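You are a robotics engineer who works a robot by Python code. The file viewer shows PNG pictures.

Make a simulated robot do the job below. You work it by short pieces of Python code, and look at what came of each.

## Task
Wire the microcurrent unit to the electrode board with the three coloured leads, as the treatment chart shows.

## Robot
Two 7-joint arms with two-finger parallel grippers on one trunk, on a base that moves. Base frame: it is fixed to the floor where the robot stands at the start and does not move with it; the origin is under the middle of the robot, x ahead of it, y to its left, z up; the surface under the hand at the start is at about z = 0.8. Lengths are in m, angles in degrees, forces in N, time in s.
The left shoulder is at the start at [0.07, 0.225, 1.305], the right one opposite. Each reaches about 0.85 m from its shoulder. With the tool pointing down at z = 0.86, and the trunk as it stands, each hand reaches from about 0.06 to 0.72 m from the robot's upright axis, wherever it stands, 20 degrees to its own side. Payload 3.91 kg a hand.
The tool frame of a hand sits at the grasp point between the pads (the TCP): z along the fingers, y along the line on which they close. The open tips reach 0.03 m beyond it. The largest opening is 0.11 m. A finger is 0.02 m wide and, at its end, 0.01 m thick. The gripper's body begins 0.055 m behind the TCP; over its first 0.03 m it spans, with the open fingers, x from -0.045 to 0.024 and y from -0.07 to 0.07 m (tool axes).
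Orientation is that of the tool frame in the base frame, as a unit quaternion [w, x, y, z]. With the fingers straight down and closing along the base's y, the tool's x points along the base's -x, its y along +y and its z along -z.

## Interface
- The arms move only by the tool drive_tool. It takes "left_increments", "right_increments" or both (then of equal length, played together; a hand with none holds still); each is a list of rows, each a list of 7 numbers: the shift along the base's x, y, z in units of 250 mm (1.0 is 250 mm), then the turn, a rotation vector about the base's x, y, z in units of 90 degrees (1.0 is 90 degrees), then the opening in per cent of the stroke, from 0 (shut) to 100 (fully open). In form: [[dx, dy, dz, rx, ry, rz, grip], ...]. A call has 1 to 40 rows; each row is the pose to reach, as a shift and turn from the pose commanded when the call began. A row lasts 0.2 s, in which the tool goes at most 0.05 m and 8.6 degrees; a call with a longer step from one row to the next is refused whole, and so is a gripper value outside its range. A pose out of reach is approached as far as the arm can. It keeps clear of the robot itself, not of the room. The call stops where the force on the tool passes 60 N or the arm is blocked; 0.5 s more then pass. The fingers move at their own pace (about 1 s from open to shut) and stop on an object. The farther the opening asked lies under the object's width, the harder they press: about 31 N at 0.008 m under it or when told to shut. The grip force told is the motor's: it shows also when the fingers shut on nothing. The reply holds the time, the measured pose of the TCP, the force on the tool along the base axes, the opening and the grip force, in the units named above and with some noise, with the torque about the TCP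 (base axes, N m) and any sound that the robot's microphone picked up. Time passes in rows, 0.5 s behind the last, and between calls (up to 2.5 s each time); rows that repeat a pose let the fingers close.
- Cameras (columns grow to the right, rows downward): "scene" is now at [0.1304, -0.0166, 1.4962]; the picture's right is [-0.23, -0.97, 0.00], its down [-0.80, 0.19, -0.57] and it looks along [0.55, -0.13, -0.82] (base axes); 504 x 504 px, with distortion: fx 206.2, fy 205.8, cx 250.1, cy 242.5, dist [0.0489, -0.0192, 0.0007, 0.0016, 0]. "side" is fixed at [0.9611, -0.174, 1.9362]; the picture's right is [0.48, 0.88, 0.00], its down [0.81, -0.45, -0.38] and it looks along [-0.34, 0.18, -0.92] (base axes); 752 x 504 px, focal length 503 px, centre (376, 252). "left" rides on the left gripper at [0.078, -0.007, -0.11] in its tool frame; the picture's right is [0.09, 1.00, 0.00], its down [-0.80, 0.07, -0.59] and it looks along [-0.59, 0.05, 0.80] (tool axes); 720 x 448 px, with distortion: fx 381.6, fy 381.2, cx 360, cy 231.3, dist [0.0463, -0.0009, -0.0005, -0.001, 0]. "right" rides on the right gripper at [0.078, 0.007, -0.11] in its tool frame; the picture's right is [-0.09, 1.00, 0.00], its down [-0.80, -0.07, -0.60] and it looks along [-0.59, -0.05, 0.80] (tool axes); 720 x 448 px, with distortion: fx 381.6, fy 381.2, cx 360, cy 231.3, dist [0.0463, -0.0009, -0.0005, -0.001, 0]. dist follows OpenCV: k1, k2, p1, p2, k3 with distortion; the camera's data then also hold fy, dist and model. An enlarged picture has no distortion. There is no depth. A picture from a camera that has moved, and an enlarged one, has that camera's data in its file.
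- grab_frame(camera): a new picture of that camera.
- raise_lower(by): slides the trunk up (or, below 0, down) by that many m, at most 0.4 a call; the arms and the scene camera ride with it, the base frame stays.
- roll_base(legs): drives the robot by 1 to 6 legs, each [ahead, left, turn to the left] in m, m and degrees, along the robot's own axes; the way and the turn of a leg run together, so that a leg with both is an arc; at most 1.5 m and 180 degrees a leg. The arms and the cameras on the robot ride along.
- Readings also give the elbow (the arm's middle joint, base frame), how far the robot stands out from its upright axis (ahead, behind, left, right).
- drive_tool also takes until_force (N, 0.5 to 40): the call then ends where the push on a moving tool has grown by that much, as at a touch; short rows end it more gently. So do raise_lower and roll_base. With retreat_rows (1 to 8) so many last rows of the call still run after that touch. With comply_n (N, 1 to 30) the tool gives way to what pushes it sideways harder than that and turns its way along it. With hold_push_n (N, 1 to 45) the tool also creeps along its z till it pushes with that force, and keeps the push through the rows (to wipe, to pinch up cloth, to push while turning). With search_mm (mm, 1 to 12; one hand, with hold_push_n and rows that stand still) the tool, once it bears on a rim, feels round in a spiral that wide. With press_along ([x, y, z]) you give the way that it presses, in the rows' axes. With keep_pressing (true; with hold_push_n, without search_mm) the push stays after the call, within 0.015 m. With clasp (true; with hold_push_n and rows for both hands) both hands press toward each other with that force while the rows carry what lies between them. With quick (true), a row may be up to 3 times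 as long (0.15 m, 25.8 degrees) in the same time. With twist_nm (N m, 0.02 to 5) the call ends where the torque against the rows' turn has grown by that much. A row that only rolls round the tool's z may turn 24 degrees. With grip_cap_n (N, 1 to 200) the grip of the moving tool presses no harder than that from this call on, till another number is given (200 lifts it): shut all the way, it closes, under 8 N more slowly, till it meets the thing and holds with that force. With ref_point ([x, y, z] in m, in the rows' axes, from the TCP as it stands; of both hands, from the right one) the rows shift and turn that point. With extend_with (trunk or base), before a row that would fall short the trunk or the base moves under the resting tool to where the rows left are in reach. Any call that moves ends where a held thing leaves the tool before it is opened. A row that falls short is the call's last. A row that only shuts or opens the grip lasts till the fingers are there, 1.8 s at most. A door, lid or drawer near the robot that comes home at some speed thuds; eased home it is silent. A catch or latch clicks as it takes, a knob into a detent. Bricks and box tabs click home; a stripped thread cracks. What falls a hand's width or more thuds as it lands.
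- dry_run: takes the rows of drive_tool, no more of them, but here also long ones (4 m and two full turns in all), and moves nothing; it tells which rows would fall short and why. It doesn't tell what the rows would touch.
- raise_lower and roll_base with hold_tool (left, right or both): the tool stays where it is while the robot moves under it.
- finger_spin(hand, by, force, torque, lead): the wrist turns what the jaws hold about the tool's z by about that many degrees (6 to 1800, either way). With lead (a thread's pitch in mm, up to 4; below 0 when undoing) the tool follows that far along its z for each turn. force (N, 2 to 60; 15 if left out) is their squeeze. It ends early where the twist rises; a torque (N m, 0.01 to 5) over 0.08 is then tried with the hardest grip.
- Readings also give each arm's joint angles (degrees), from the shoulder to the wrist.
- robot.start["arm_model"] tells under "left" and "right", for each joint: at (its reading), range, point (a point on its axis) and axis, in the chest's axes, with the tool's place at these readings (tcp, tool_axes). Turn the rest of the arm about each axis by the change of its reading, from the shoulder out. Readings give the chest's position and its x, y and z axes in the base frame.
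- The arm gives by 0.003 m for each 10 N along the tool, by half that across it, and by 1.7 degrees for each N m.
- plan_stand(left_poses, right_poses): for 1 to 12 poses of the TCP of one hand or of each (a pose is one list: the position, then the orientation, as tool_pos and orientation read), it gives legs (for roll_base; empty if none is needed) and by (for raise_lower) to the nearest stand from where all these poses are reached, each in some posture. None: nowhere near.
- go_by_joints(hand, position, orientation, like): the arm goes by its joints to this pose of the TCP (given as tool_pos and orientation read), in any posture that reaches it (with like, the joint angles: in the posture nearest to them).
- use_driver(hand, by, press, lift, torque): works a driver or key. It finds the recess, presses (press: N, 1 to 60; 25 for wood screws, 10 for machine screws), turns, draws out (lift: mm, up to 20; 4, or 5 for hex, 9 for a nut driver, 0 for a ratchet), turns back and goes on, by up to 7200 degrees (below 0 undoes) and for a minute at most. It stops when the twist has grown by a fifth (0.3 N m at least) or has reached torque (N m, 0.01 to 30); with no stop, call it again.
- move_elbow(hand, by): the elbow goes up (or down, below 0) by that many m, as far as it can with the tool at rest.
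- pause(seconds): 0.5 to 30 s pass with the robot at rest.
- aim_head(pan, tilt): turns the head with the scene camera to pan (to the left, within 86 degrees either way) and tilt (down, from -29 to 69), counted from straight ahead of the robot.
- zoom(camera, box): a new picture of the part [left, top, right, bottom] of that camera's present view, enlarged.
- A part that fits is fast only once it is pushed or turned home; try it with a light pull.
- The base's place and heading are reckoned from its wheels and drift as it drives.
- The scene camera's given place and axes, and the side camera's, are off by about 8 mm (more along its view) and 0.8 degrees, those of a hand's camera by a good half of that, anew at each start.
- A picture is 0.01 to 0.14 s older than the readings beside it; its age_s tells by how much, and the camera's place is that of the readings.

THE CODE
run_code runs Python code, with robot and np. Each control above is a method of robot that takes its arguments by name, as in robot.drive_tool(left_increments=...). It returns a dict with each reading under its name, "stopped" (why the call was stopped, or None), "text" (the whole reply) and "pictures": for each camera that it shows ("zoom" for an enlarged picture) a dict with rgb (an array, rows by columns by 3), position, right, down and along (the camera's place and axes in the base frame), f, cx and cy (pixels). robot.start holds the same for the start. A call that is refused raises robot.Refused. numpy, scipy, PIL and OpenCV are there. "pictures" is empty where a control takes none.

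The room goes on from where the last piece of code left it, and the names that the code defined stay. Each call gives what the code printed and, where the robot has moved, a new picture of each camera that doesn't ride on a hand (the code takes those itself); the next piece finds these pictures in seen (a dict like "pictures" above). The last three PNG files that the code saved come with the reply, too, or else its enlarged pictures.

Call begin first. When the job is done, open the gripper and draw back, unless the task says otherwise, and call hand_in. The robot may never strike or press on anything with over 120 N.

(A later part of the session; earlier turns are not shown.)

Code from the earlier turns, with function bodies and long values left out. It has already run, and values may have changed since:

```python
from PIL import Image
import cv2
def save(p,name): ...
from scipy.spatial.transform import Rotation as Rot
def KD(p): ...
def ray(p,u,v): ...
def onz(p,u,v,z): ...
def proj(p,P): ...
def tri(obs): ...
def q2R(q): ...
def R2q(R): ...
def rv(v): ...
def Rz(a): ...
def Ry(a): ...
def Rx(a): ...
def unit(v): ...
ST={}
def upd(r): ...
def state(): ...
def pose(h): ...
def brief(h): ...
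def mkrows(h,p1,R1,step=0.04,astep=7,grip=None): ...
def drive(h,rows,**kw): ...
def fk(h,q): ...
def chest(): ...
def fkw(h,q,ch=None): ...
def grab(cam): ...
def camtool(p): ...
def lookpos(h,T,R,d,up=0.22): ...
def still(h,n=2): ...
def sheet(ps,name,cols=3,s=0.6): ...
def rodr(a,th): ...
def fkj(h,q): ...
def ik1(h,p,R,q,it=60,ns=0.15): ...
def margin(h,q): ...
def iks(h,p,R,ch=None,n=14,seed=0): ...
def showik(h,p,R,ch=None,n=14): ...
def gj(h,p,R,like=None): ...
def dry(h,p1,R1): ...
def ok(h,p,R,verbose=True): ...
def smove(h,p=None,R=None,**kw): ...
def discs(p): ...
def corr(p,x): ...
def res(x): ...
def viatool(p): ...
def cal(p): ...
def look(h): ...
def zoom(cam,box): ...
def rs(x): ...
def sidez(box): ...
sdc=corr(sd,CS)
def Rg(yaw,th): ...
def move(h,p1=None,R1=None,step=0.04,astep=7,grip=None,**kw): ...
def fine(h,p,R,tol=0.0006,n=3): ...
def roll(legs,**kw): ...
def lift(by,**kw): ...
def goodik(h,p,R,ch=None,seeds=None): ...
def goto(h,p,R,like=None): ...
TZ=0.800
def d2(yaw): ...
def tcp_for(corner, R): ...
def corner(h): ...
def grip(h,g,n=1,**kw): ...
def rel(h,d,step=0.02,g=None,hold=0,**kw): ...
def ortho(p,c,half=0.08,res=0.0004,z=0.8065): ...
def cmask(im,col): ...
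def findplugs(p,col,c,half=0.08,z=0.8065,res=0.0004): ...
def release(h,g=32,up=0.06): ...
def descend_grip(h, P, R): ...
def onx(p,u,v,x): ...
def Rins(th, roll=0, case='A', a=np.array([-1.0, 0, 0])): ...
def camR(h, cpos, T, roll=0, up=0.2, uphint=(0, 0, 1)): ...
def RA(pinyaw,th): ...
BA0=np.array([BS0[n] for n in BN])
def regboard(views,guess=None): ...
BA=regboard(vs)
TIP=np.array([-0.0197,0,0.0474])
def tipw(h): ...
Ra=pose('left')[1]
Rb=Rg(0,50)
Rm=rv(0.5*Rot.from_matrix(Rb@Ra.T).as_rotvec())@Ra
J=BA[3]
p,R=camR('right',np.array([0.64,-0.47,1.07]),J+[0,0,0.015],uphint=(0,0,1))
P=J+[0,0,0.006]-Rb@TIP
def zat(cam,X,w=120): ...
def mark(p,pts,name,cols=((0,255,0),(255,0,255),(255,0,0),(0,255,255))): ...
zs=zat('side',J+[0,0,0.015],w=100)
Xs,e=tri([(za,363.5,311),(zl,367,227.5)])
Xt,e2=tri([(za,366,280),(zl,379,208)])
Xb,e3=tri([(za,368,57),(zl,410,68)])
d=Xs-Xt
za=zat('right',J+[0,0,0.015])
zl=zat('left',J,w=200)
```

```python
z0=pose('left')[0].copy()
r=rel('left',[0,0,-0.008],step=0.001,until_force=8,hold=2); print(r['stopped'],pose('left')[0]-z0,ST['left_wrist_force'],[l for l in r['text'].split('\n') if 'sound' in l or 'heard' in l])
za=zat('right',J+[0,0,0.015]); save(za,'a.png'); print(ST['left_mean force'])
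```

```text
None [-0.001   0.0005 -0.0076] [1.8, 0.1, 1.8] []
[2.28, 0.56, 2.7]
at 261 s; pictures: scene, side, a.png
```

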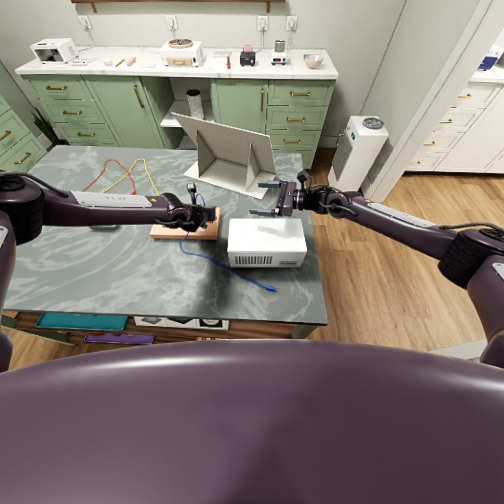

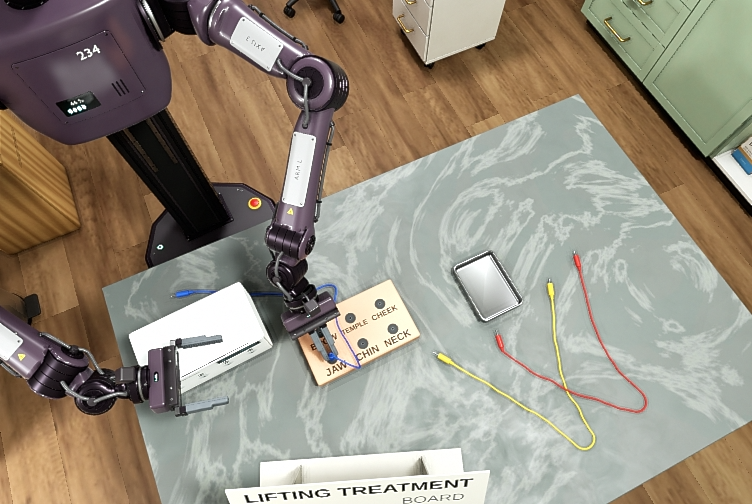

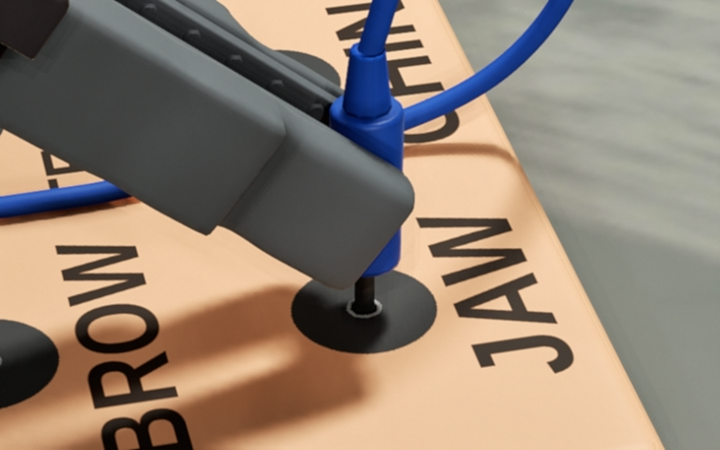

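```python
def snd(r): return [l for l in r['text'].split('\n') if any(w in l.lower() for w in('sound','heard','click','thud','microphone'))]
r=rel('left',[0.0005,0.0001,-0.016],step=0.001,until_force=15,hold=2); print(r['stopped'],pose('left')[0]-z0,ST['left_wrist_force'],snd(r))
za=zat('right',J+[0,0,0.015]); save(za,'a.png'); print(ST['left_mean force'])
zl=zat('left',J,w=200); save(zl,'c.png')
```

```text
None [-0.0011  0.     -0.0168] [-0.7, 0.9, 11.8] ['heard: snap']
[-1.06, 1.21, 11.41]
at 266 s; pictures: scene, side, a.png, c.png
```

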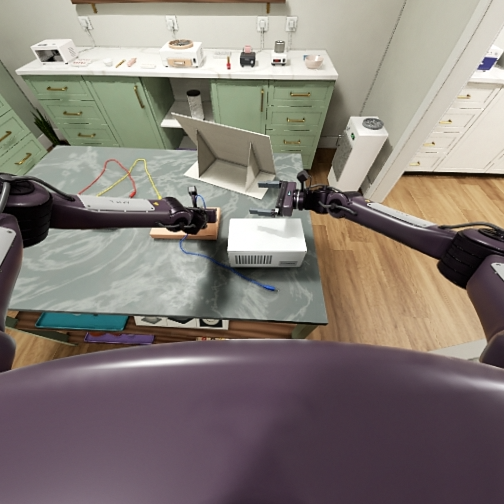

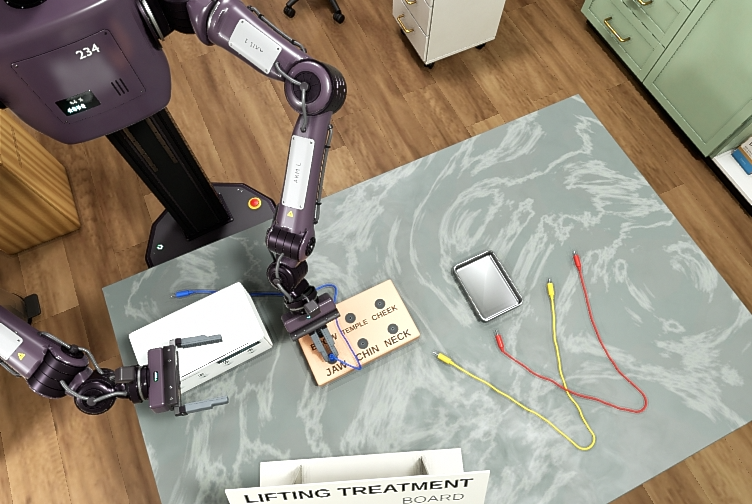

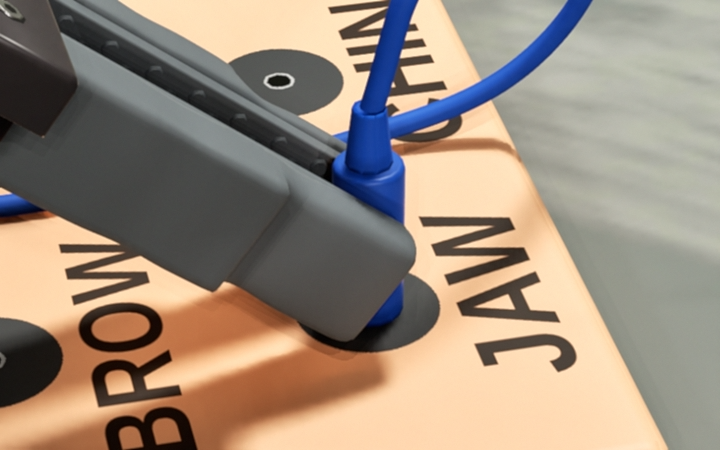

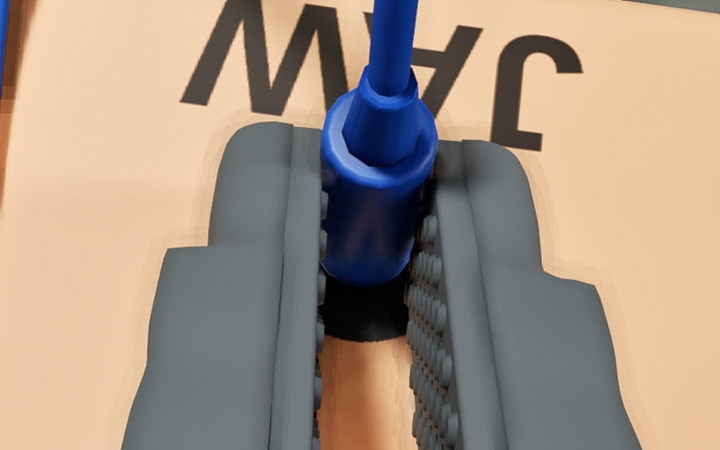

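```python
def meanF(h): state(); return np.array(ST[h+'_mean force'])
def unload(h,a,target=0.0,n=6,k=0.0004):
    # a: insertion direction; bring the push along a to target (negative = pull)
    for i in range(n):
        f=-meanF(h)@a
        if abs(f-target)<0.7: break
        rel(h,a*np.clip((target-f)*k,-0.004,0.004),step=0.001)
    print('push',round(f,2),pose(h)[0])
DN=np.array([0,0,-1.])
unload('left',DN,0); unload('left',DN,-2.5); unload('left',DN,0.5)
grip('left',32)
p,R=pose('left'); rel('left',-R[:,2]*0.07,step=0.012); rel('left',[-0.02,0,0.09],step=0.02)
za=zat('right',J+[0,0,0.015]); save(za,'a.png')
```

```text
push 0.29 [ 0.7062 -0.1607  0.8624]
push -2.61 [ 0.7063 -0.1607  0.8626]
push 0.59 [ 0.7062 -0.1606  0.8625]
at 279 s; pictures: scene, side, a.png
```

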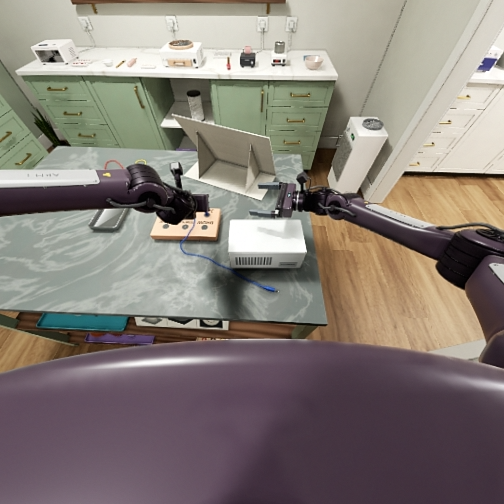

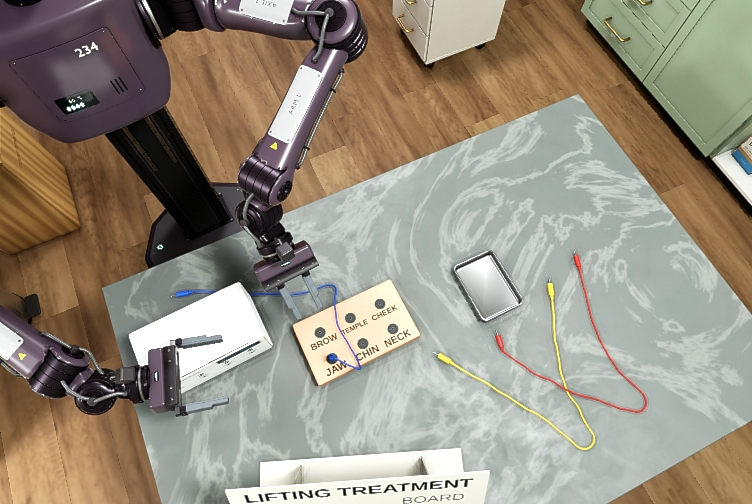

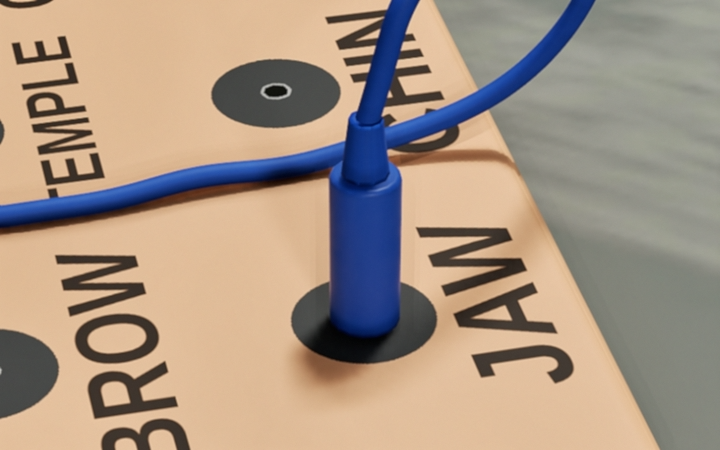

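```python
smove('left',[0.56,-0.02,1.10],Rg(0,45))
smove('right',[0.60,-0.42,1.08],Rg(70,60))
z=sidez([150,260,230,314]); save(z,'b.png'); pl=findplugs(z,'blue',[0.42,-0.38]); print(pl)
yaw=pl[0]['yaw']; R=Rg(yaw+180,30); G=pl[0]['c']; P=tcp_for([G[0],G[1],TZ],R)
showik('right',P,R,n=6)
smove('right',[0.44,-0.42,1.08],R); smove('right',P+[0,0,0.13],R,grip=32); brief('right')
p1=look('right'); save(p1,'a.png'); print(findplugs(p1,'blue',G))
```

```text
[{'c': array([ 0.4183, -0.4001,  0.8065]), 'front': array([ 0.4137, -0.4155,  0.8065]), 'yaw': -106.56942132835076, 'L': 0.03325364660076089, 'W': 0.01275034283731254}]
   [  47.   52.  -82.  109.  -43.  -18. -126.] m 35 elbow [ 0.24 -0.77  1.14]
right pos [0.4176, -0.4052, 0.9579] q [-0.15, 0.774, 0.58, 0.207] F [0.6, -0.7, -0.7] w 0.0354 gf 0.1 j [76.8, 57.2, -93.8, 125.6, -51.8, -10.0, -102.8] stop None
[{'c': array([ 0.4184, -0.3983,  0.8065]), 'front': array([ 0.414 , -0.4132,  0.8065]), 'yaw': -106.76061159312918, 'L': 0.03202924121365823, 'W': 0.011725387397368905}]
at 286 s; pictures: scene, side, b.png, a.png
```

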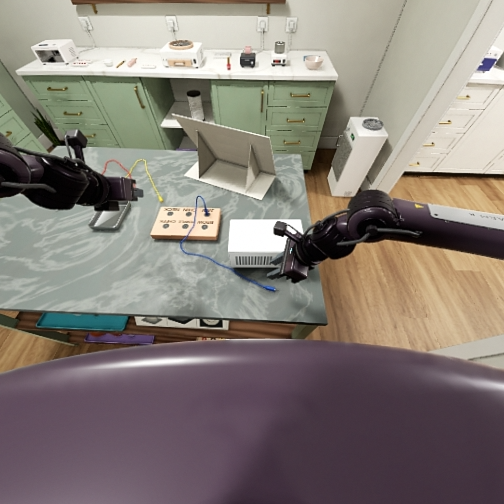

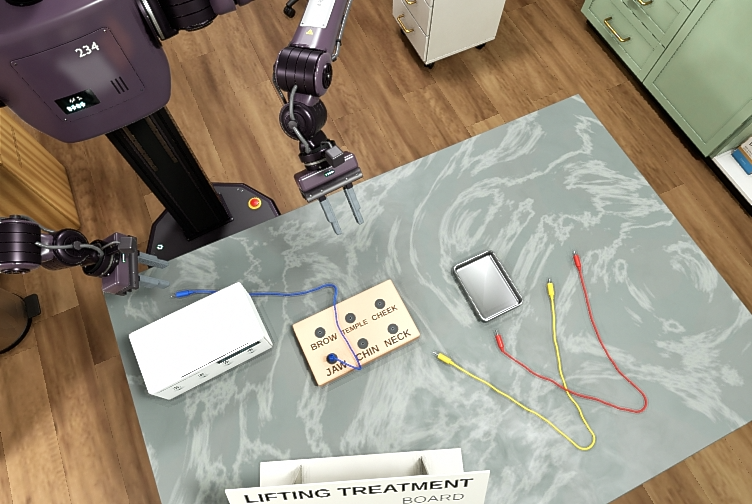

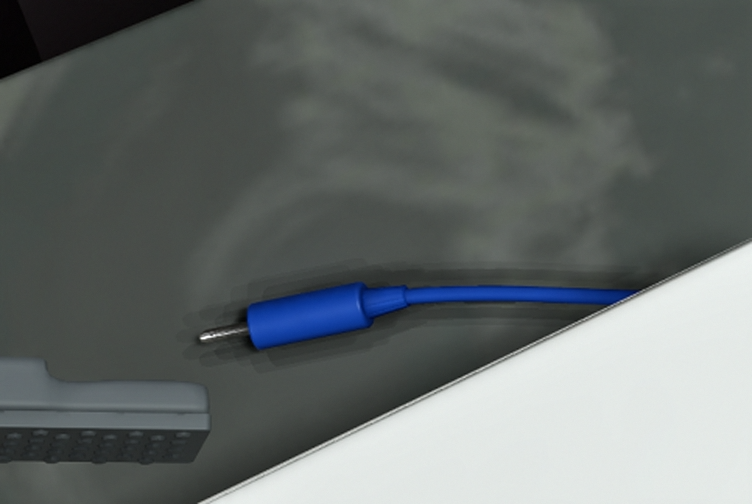

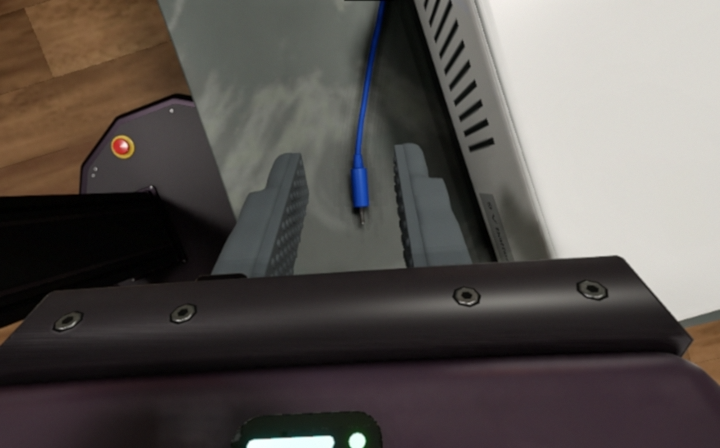

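```python
R=Rg(73.3,30); P=tcp_for([0.4180,-0.3995,TZ],R)
def descend_grip(h,P,R):
    smove(h,P+[0,0,0.012],R,step=0.004,until_force=5)
    r=rel(h,[0,0,-0.017],step=0.002,until_force=2.5); c=corner(h); print('touch',bool(r['stopped']),c)
    if c[2]>TZ+0.0045: raise RuntimeError('high touch')
    rel(h,[0,0,0.001]); grip(h,0); print('grip',ST[h+'_grip_width'],ST[h+'_gripper_force'])
descend_grip('right',P,R)
rel('right',[0,0,0.16],step=0.015)
smove('right',[0.55,-0.33,1.16],Rg(50,35),step=0.025); brief('right')
smove('right',[0.74,-0.30,1.25],Rg(30,40),step=0.02); brief('right')
```

```text
touch True [ 0.4164 -0.4001  0.7996]
grip 0.0106 31.2
right pos [0.5537, -0.3257, 1.1573] q [-0.127, 0.864, 0.401, 0.276] F [-0.9, 0.5, 0.3] w 0.0106 gf 30.9 j [97.7, 34.3, -79.3, 105.3, -69.9, -3.5, -67.7] stop None
right pos [0.7369, -0.3014, 1.2523] q [-0.088, 0.907, 0.245, 0.331] F [-0.1, 0.0, -0.1] w 0.0106 gf 30.6 j [108.3, 7.0, -84.2, 50.3, -68.7, -1.4, -74.9] stop None
at 305 s; pictures: scene, side
```

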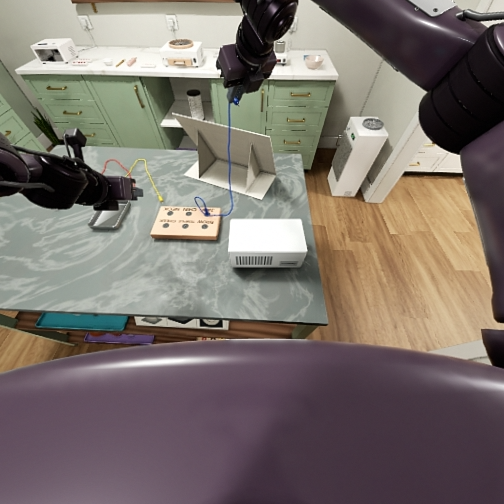

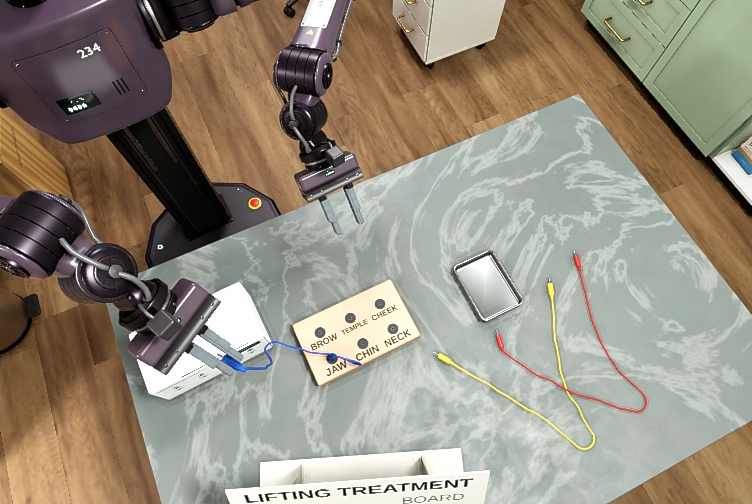

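```python
R=Rg(25,33); P=tcp_for([0.78,-0.50,TZ],R); showik('right',P,R,n=5)
smove('right',P+[-0.01,0.03,0.30],R,step=0.02)
smove('right',P+[0,0,0.12],R,step=0.015)
smove('right',P+[0,0,0.006],R,step=0.005,until_force=5); brief('right')
release('right',up=0.0)
p,R=pose('right'); rel('right',[0,0,0.14],step=0.015)
save(zoom('side',[150,290,420,470]),'a.png')
```

```text
[ 69.  10. -98.  20. -34.  10. -99.] m 18 elbow [ 0.38 -0.58  1.16]
   [ 55. -13.  45.  28.  22. -44. 106.] m 10 elbow [ 0.35 -0.5   1.11]
right pos [0.7729, -0.5046, 0.8362] q [-0.058, 0.937, 0.208, 0.274] F [0.0, 0.2, -0.7] w 0.0105 gf 30.6 j [70.6, 13.4, -97.4, 27.2, -35.1, 6.5, -97.6] stop None
down True [ 0.7795 -0.5005  0.8016]
at 325 s; pictures: scene, side, a.png
```

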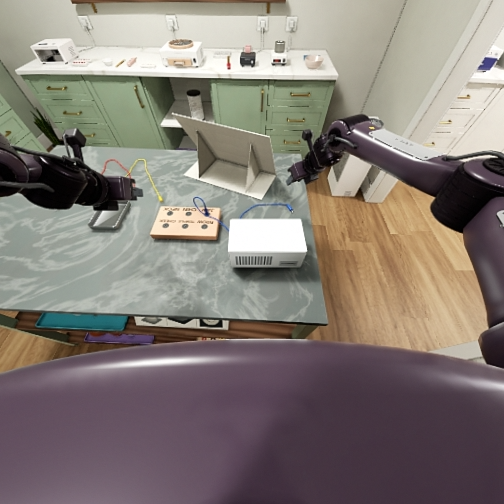

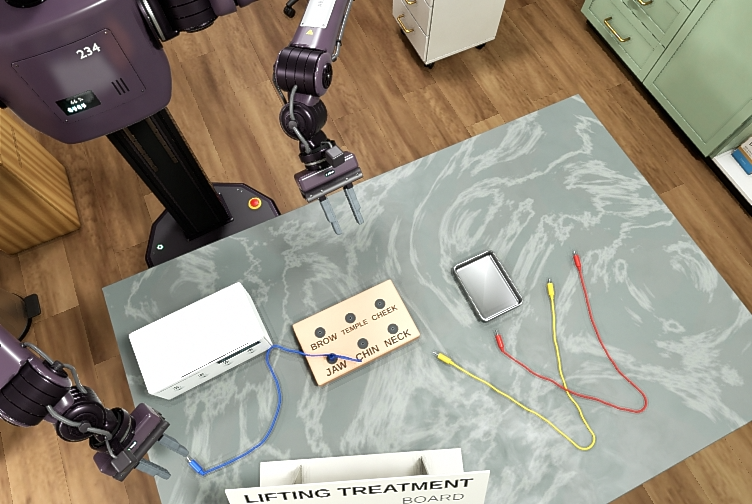

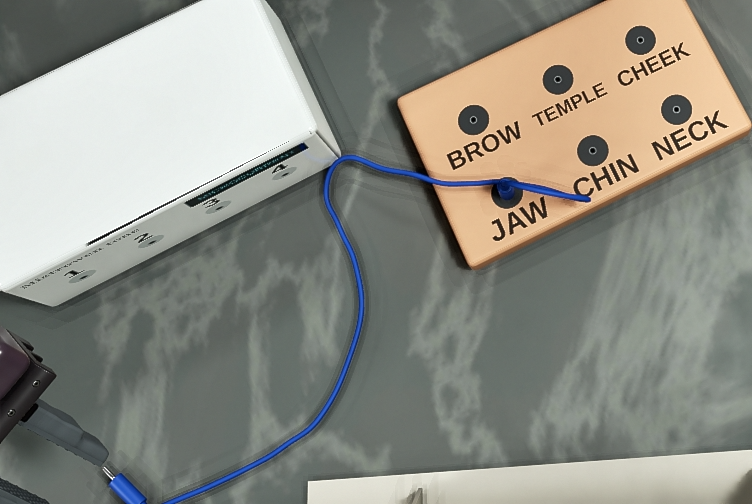

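```python
smove('right',[0.70,-0.55,1.10],Rg(15,40))
smove('right',[0.55,-0.62,1.18],Rg(0,45))
def rollto(x,y,hd=None):
    bx,by,bh=ST['robot x, y, heading']; d=Rz(-bh)@np.array([x-bx,y-by,0])
    return roll([[float(d[0]),float(d[1]),0.0 if hd is None else float(hd-bh)]])
rollto(0.035,0.05); rollto(0.068,0.05); lift(1.17-ST['chest position'][2])
z=sidez([420,230,660,390]); save(z,'b.png')
pr_=findplugs(z,'red',[0.85,0.3],half=0.22); py_=findplugs(z,'yellow',[0.85,0.22],half=0.22); print(pr_,py_)
pl=min(pr_,key=lambda d:d['c'][1]); R=Rg(pl['yaw']+180,38); G=pl['c']; P=tcp_for([G[0],G[1],TZ],R)
print([(np.round(q),margin('left',q)) for q in goodik('left',P,R)])
smove('left',P+[-0.1,0,0.16],R); smove('left',P+[0,0,0.07],R); brief('left')
p1=look('left'); save(p1,'a.png'); print(findplugs(p1,'red',G))
```

```text
None [0.0327, 0.0549, 0.1] [0.557, 0.265, 0.588, 0.58]
None [0.071, 0.0553, 0.1] [0.558, 0.265, 0.587, 0.581]
None [0.0715, 0.0554, 1.169]
[{'c': array([0.8733, 0.1951, 0.8065]), 'front': array([0.8579, 0.1996, 0.8065]), 'yaw': 163.66291830778138, 'L': 0.03320319032945602, 'W': 0.013104110759894313}, {'c': array([0.7994, 0.472 , 0.8065]), 'front': array([0.7839, 0.4786, 0.8065]), 'yaw': 156.75771812381592, 'L': 0.03555909337995255, 'W': 0.01403686010538568}] [{'c': array([0.8267, 0.3721, 0.8065]), 'front': array([0.8122, 0.3799, 0.8065]), 'yaw': 151.76693129330795, 'L': 0.03407797219159037, 'W': 0.013526944984334464}, {'c': array([0.8457, 0.0641, 0.8065]), 'front': array([0.8323, 0.0562, 0.8065]), 'yaw': -149.3002422690889, 'L': 0.032233805811836116, 'W': 0.01296231981943894}]
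[(array([ 78.,   5., -99.,  18., -38.,   5., -87.]), 16.26661711106373), (array([ 78.,   5., -99.,  18., -38.,   5., -87.]), 16.242950016915255), (array([  74.,    4.,  -64.,   14.,  -40.,  -13., -117.]), 11.584816226778985), (array([ 69., -16.,  56.,  22.,  34., -33., 103.]), 6.830916284307154)]
left pos [0.8617, 0.198, 0.9013] q [0.046, 0.935, -0.133, 0.324] F [0.4, -0.4, 0.6] w 0.0349 gf 0.0 j [91.6, 14.2, -113.4, 41.3, -37.8, 6.5, -68.8] stop None
[{'c': array([0.8778, 0.1924, 0.8065]), 'front': array([0.863 , 0.197 , 0.8065]), 'yaw': 162.79919436070315, 'L': 0.03185201812998055, 'W': 0.012500643881843267}]
at 340 s; pictures: scene, side, b.png, a.png
```

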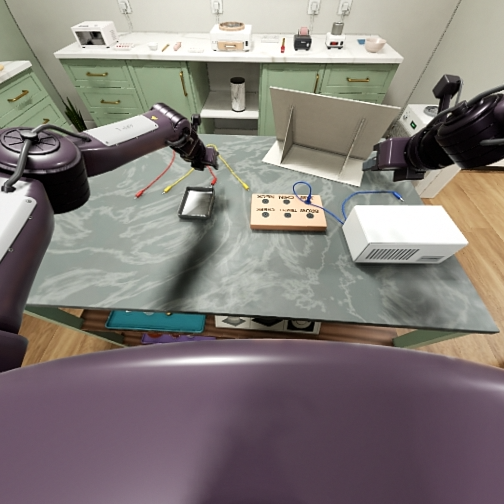

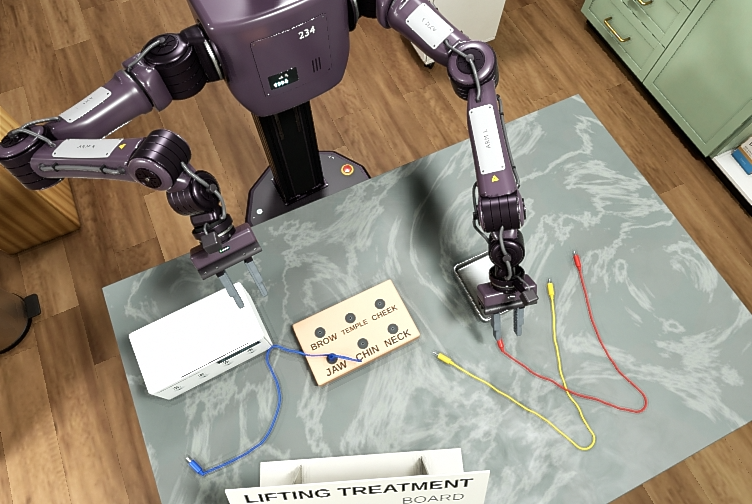

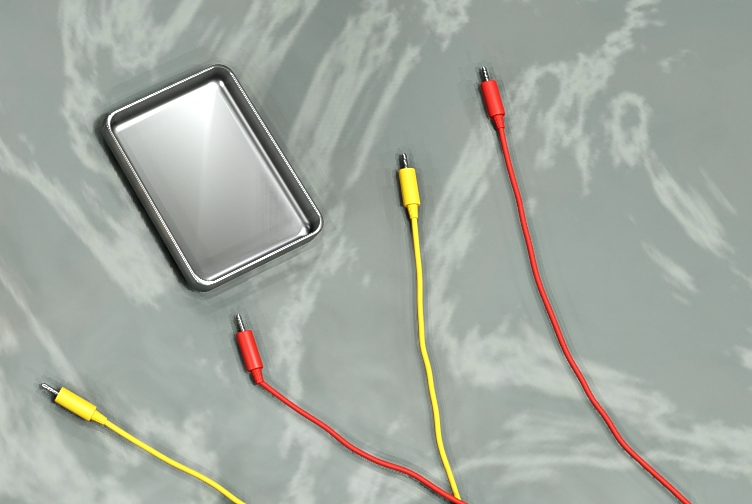

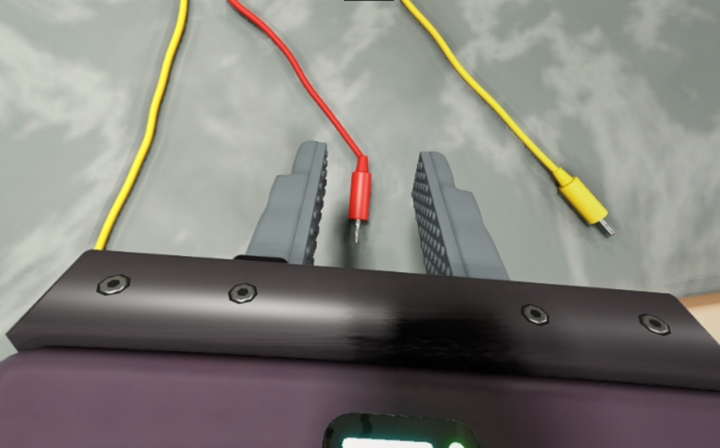

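```python
pl=findplugs(p1,'red',G)[0]; R=Rg(pl['yaw']+180,38); G=pl['c']+0.001*d2(pl['yaw']); P=tcp_for([G[0],G[1],TZ],R)
descend_grip('left',P,R)
rel('left',[-0.01,0,0.12],step=0.015)
smove('left',[0.80,0.32,1.10],Rg(0,42),step=0.02)
smove('left',[0.70,0.48,1.17],Rg(5,42),step=0.02)
smove('left',[0.55,0.45,1.10],Rg(15,42),step=0.02); brief('left')
for xy in([0.50,0.12],[0.48,0.05],[0.52,0.2]):
  for y in(60,75,90):
    R=Rg(y,20); s=goodik('left',tcp_for([*xy,TZ],R),R); R2=RA(y+180,40); s2_=goodik('left',tcp_for([*xy,TZ],R2),R2)
    print(xy,y,[(np.round(q),round(margin('left',q))) for q in s[:1]],[(np.round(q),round(margin('left',q))) for q in s2_[:1]])
```

```text
touch True [0.8737 0.1954 0.7999]
grip 0.0108 31.3
left pos [0.5509, 0.4505, 1.0987] q [-0.049, 0.926, 0.122, 0.353] F [0.3, 0.0, 0.9] w 0.0108 gf 31.5 j [136.5, 85.5, -109.5, 123.2, -84.3, -15.4, -40.7] stop None
[0.5, 0.12] 60 [(array([ 105.,    3., -124.,  100.,  -73.,    0.,   64.]), 11)] [(array([ 80.,  40., -99.,  89., -60.,  30.,  22.]), 24)]
[0.5, 0.12] 75 [(array([ 105.,    1., -125.,   96.,  -73.,    7.,   76.]), 11)] [(array([ 71.,  48., -89.,  98., -56.,  19.,  34.]), 28)]
[0.5, 0.12] 90 [(array([ 105.,   -0., -126.,   92.,  -74.,   13.,   87.]), 10)] [(array([ 60.,  54., -79., 106., -52.,   7.,  46.]), 32)]
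[0.48, 0.05] 60 [(array([ 104.,  -10., -122.,   93.,  -74.,    6.,   69.]), 10)] [(array([ 77.,  33., -96.,  92., -58.,  24.,  30.]), 26)]
[0.48, 0.05] 75 [(array([ 104.,  -11., -123.,   88.,  -75.,   12.,   81.]), 9)] [(array([ 68.,  40., -88., 100., -54.,  12.,  42.]), 30)]
[0.48, 0.05] 90 [(array([ 103.,  -12., -124.,   84.,  -75.,   18.,   91.]), 9)] [(array([ 59.,  45., -80., 108., -51.,  -1.,  53.]), 33)]
[0.52, 0.2] 60 [(array([ 104.,   18., -125.,  104.,  -74.,   -7.,   54.]), 10)] [(array([  84.,   45., -105.,   83.,  -64.,   38.,   10.]), 20)]
[0.52, 0.2] 75 [(array([ 104.,   15., -126.,  100.,  -74.,    1.,   67.]), 10)] [(array([ 75.,  54., -93.,  92., -59.,  28.,  24.]), 25)]
[0.52, 0.2] 90 [(array([ 104.,   13., -127.,   96.,  -75.,    7.,   78.]), 9)] [(array([ 63.,  61., -81., 101., -54.,  17.,  37.]), 30)]
at 360 s; pictures: scene, side
```

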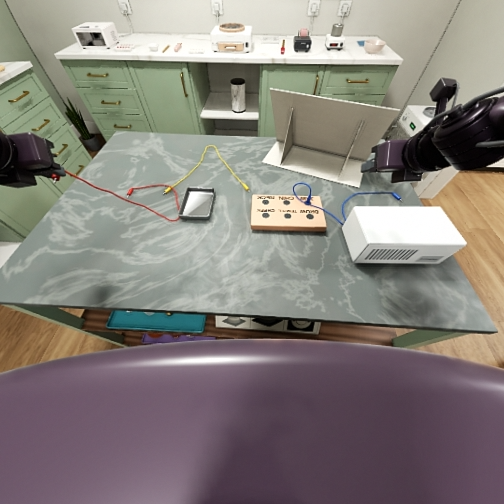

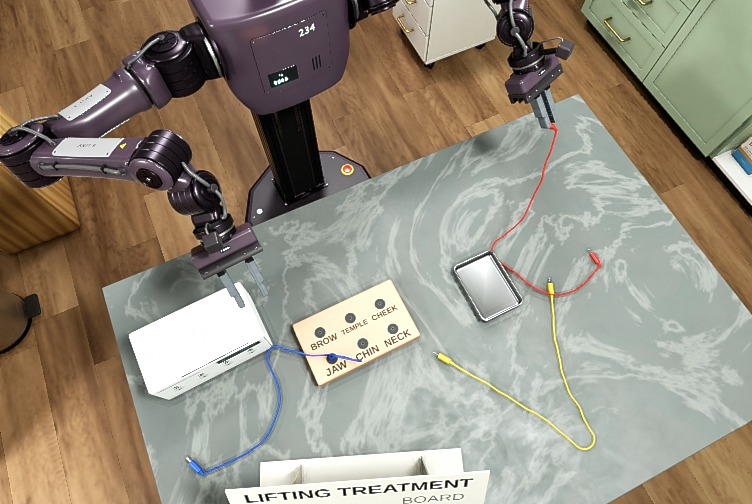

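```python
save(zoom('side',[470,220,620,320]),'a.png')
for cz in(1.17,1.30):
  ch=(np.array([0.0715,0.055,cz]),np.eye(3))
  for xy in([0.47,0.10],[0.50,0.25]):
    for y in(30,45,60):
      R=Rg(y,38); s=goodik('left',tcp_for([*xy,TZ],R),R,ch); R2=RA(y+180,40); s2_=goodik('left',tcp_for([*xy,TZ],R2),R2,ch)
      print(cz,xy,y,[(np.round(q),round(margin('left',q))) for q in s[:1]],[(np.round(q),round(margin('left',q))) for q in s2_[:1]])
```

```text
1.17 [0.47, 0.1] 30 [(array([ 107.,  -15., -128.,  111.,  -78.,  -16.,   65.]), 6)] [(array([  91.,   21., -116.,   80.,  -65.,   45.,   -0.]), 19)]
1.17 [0.47, 0.1] 45 [(array([ 107.,  -19., -129.,  103.,  -80.,   -4.,   73.]), 4)] [(array([  85.,   32., -106.,   88.,  -62.,   36.,   14.]), 22)]
1.17 [0.47, 0.1] 60 [(array([ 106.,  -21., -130.,   95.,  -81.,    7.,   79.]), 2)] [(array([ 77.,  41., -97.,  97., -59.,  25.,  27.]), 25)]
1.17 [0.5, 0.25] 30 [(array([  4.,  40., -35., 127., -26., -94., -80.]), 17)] [(array([  96.,   30., -129.,   72.,  -73.,   54.,  -24.]), 11)]
1.17 [0.5, 0.25] 45 [(array([  13.,   38.,  -46.,  123.,   -9., -105.,  -79.]), 10)] [(array([  92.,   42., -118.,   79.,  -70.,   46.,   -9.]), 14)]
1.17 [0.5, 0.25] 60 [(array([ 108.,    5., -137.,  111.,  -78.,  -10.,   72.]), 6)] [(array([  85.,   53., -106.,   87.,  -66.,   38.,    5.]), 18)]
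1.3 [0.47, 0.1] 30 [(array([ 32.,  23., -85.,  99., -16., -94., -55.]), 21)] [(array([  73.,   12., -116.,   57.,  -66.,   40.,  -14.]), 18)]
1.3 [0.47, 0.1] 45 [(array([  29.,   17.,  -79.,   93.,   -9., -102.,  -54.]), 13)] [(array([  68.,   23., -104.,   67.,  -62.,   30.,   -1.]), 22)]
1.3 [0.47, 0.1] 60 [(array([  27.,   12.,  -75.,   87.,   -3., -108.,  -50.]), 7)] [(array([ 60.,  33., -94.,  77., -57.,  20.,  10.]), 27)]
1.3 [0.5, 0.25] 30 [(array([ 39.,  46., -84., 107., -38., -77., -35.]), 37)] [(array([  76.,   19., -128.,   47.,  -70.,   53.,  -34.]), 14)]
1.3 [0.5, 0.25] 45 [(array([ 23.,  40., -68., 104., -10., -89., -60.]), 26)] [(array([  73.,   31., -115.,   56.,  -67.,   43.,  -20.]), 17)]
1.3 [0.5, 0.25] 60 [(array([ 20.,  33., -62.,  99.,  -4., -98., -59.]), 17)] [(array([  66.,   42., -102.,   66.,  -62.,   35.,   -6.]), 22)]
at 360 s; pictures: a.png
```

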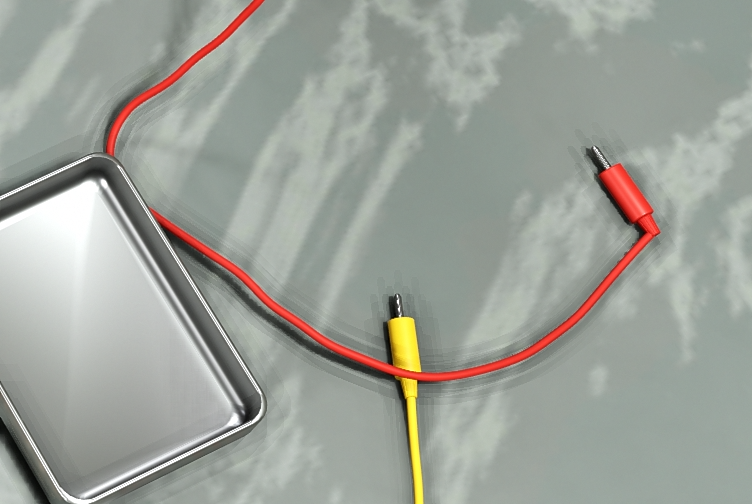

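```python
lift(0.14)
R=Rg(35,38); P=tcp_for([0.50,0.22,TZ],R)
smove('left',[0.52,0.38,1.20],Rg(25,45),step=0.02); brief('left')
print(ok('left',P+[0,0,0.15],R),ok('left',P,R))
save(zoom('side',[380,120,650,340]),'a.png')
```

```text
None [0.0721, 0.054, 1.3113]
left pos [0.5167, 0.3795, 1.2002] q [-0.084, 0.9, 0.2, 0.377] F [0.2, 0.3, -0.6] w 0.0108 gf 30.6 j [149.8, 68.6, -132.5, 138.8, -84.2, -22.0, -1.7] stop None
True True
at 365 s; pictures: scene, side, a.png
```

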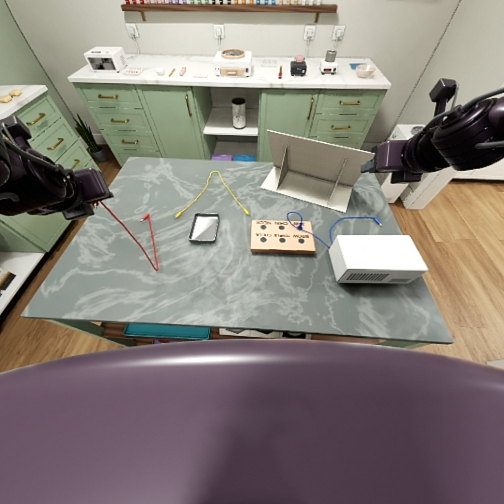

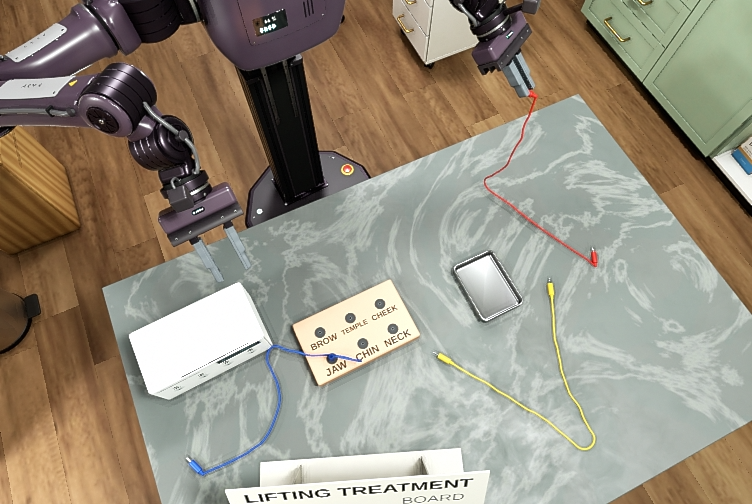

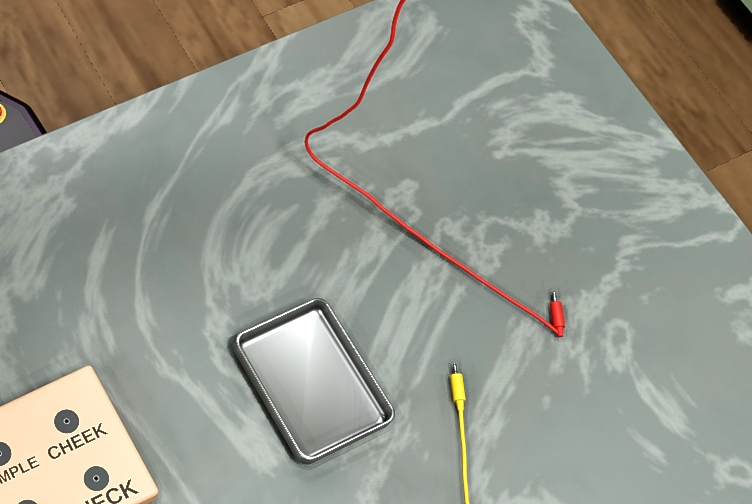

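```python
R=Rg(38,38); P=tcp_for([0.48,0.13,TZ],R)
smove('left',P+[0.01,0.10,0.2],R,step=0.02); brief('left')
smove('left',P+[0,0,0.03],R,step=0.015); brief('left')
smove('left',P+[0,0,0.006],R,step=0.004,until_force=5)
release('left',up=0.12); brief('left')
p1=look('left'); save(p1,'a.png'); pls=findplugs(p1,'red',[0.48,0.13]); print(pls)
```

```text
left pos [0.4844, 0.2231, 1.0288] q [-0.103, 0.894, 0.308, 0.307] F [-0.8, -0.5, 0.2] w 0.0108 gf 31.2 j [119.6, 9.0, -133.5, 128.0, -75.7, -17.8, 61.0] stop None
left pos [0.4705, 0.1248, 0.8613] q [-0.108, 0.894, 0.308, 0.307] F [-0.7, 0.4, -0.7] w 0.0108 gf 30.5 j [87.7, -14.5, -139.7, 94.4, -75.2, -25.1, 64.8] stop None
down True [0.4799 0.1295 0.8013]
left pos [0.4709, 0.124, 0.9512] q [-0.107, 0.895, 0.307, 0.307] F [0.1, -0.3, 0.2] w 0.0358 gf 0.1 j [103.3, -11.7, -131.3, 108.3, -79.2, -16.1, 68.1] stop None
[{'c': array([0.4916, 0.1224, 0.8065]), 'front': array([0.4787, 0.1135, 0.8065]), 'yaw': -145.49848842932124, 'L': 0.0325288807653557, 'W': 0.012751161290252786}]
at 378 s; pictures: scene, side, a.png
```

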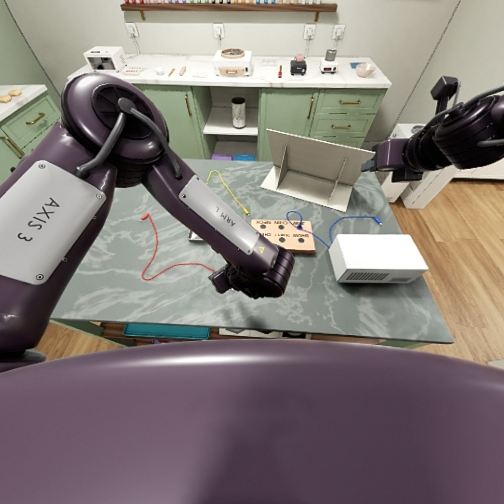

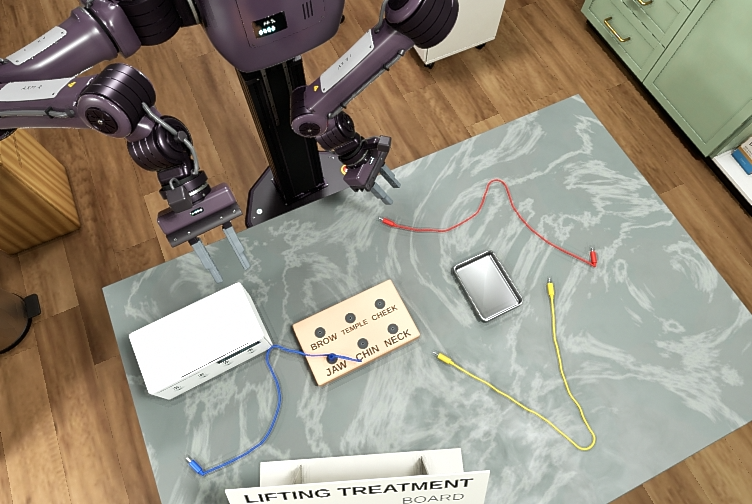

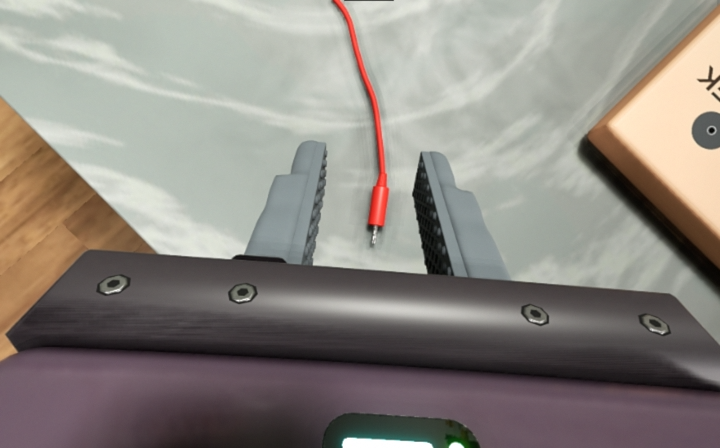

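```python
pl=pls[0]; yaw=pl['yaw']; SH=pl['front']-0.0007*d2(yaw)
R=RA(yaw,40); Cn=SH-0.0208*d2(yaw); P=tcp_for([Cn[0],Cn[1],TZ],R); print(P)
smove('left',P+[0,0,0.13],R,astep=6); brief('left')
smove('left',P+[0,0,0.035],R,step=0.005,until_force=5); brief('left')
p2=look('left'); mark(p2,[SH+0.014*d2(yaw),SH,SH-0.028*d2(yaw)],'a.png')
```

```text
[0.506  0.1322 0.8294]
left pos [0.5065, 0.1305, 0.9599] q [0.103, 0.897, 0.283, -0.325] F [-0.7, -0.5, -0.9] w 0.0358 gf 0.0 j [96.6, 21.9, -128.1, 80.3, -50.5, 51.3, 7.5] stop None
left pos [0.507, 0.1325, 0.8634] q [0.098, 0.899, 0.275, -0.327] F [-0.1, 0.4, 0.2] w 0.0358 gf 0.0 j [83.1, 14.6, -130.6, 64.3, -48.1, 50.4, 0.4] stop None
a.png [[371.1, 126.7], [373.6, 111.8], [380.0, 73.9]]
at 386 s; pictures: scene, side, a.png
```

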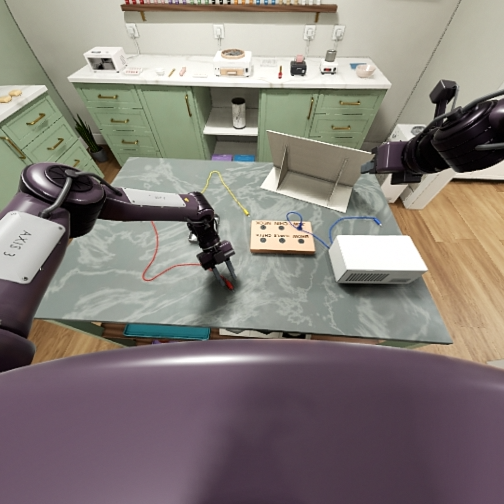

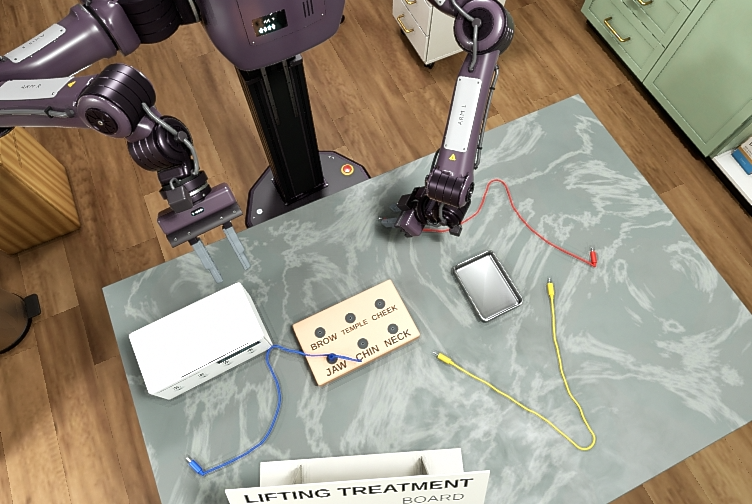

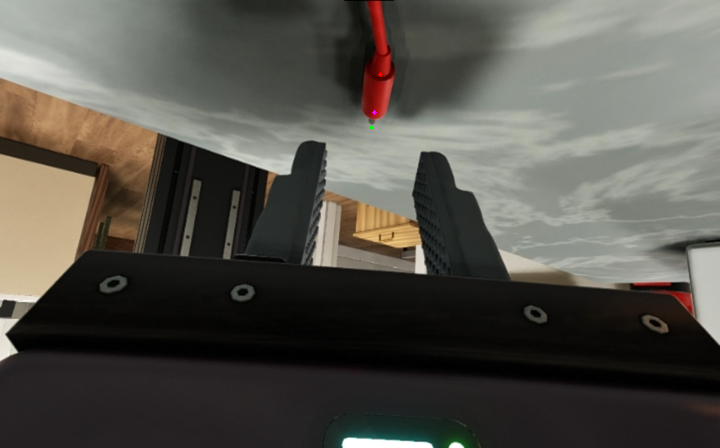

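```python
descend_grip('left',P,R)
rel('left',[0,0,0.16],step=0.015)
Ra=pose('left')[1]; Rb=Rg(-10,50)
Rm=rv(0.5*Rot.from_matrix(Rb@Ra.T).as_rotvec())@Ra
smove('left',[0.52,0.05,1.02],Rm,step=0.025,astep=6)
J=BA0[0]+[0.003,-0.002,0]
smove('left',J+[-0.06,0.02,0.12]-Rb@TIP,Rb,step=0.025,astep=6)
p1=look('left'); save(p1,'a.png'); brief('left')
for cp in([0.60,-0.45,1.06],[0.56,-0.44,1.06],[0.62,-0.42,1.07],[0.55,-0.48,1.08]):
    p,R=camR('right',np.array(cp),J+[0,0,0.02]); s=goodik('right',p,R)
    print(cp,p,np.round(R[:,2],2),[(np.round(q),round(margin('right',q))) for q in s[:1]])
```

```text
touch True [0.4977 0.1251 0.8002]
grip 0.0106 31.4
left pos [0.5825, -0.1322, 0.9976] q [0.035, 0.904, -0.079, 0.419] F [0.4, 0.1, -0.2] w 0.0106 gf 30.8 j [89.7, -18.5, -114.3, 74.7, -60.7, -43.9, -7.6] stop None
[0.6, -0.45, 1.06] [ 0.6214 -0.3576  0.964 ] [ 0.22  0.96 -0.17] [(array([  52.,   46.,  -88.,   22.,   14.,   98., -117.]), 17)]
[0.56, -0.44, 1.06] [ 0.5939 -0.3511  0.9643] [ 0.35  0.92 -0.17] [(array([ 44.,  59., -88.,  45.,  39.,  80., -98.]), 35)]
[0.62, -0.42, 1.07] [ 0.6355 -0.3345  0.9668] [ 0.17  0.95 -0.25] [(array([  56.,   46.,  -96.,   26.,   20.,   93., -111.]), 22)]
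[0.55, -0.48, 1.08] [ 0.5832 -0.3891  0.9859] [ 0.34  0.93 -0.15] [(array([ 42.,  61., -80.,  42.,  34.,  88., -99.]), 27)]
at 402 s; pictures: scene, side, a.png
```

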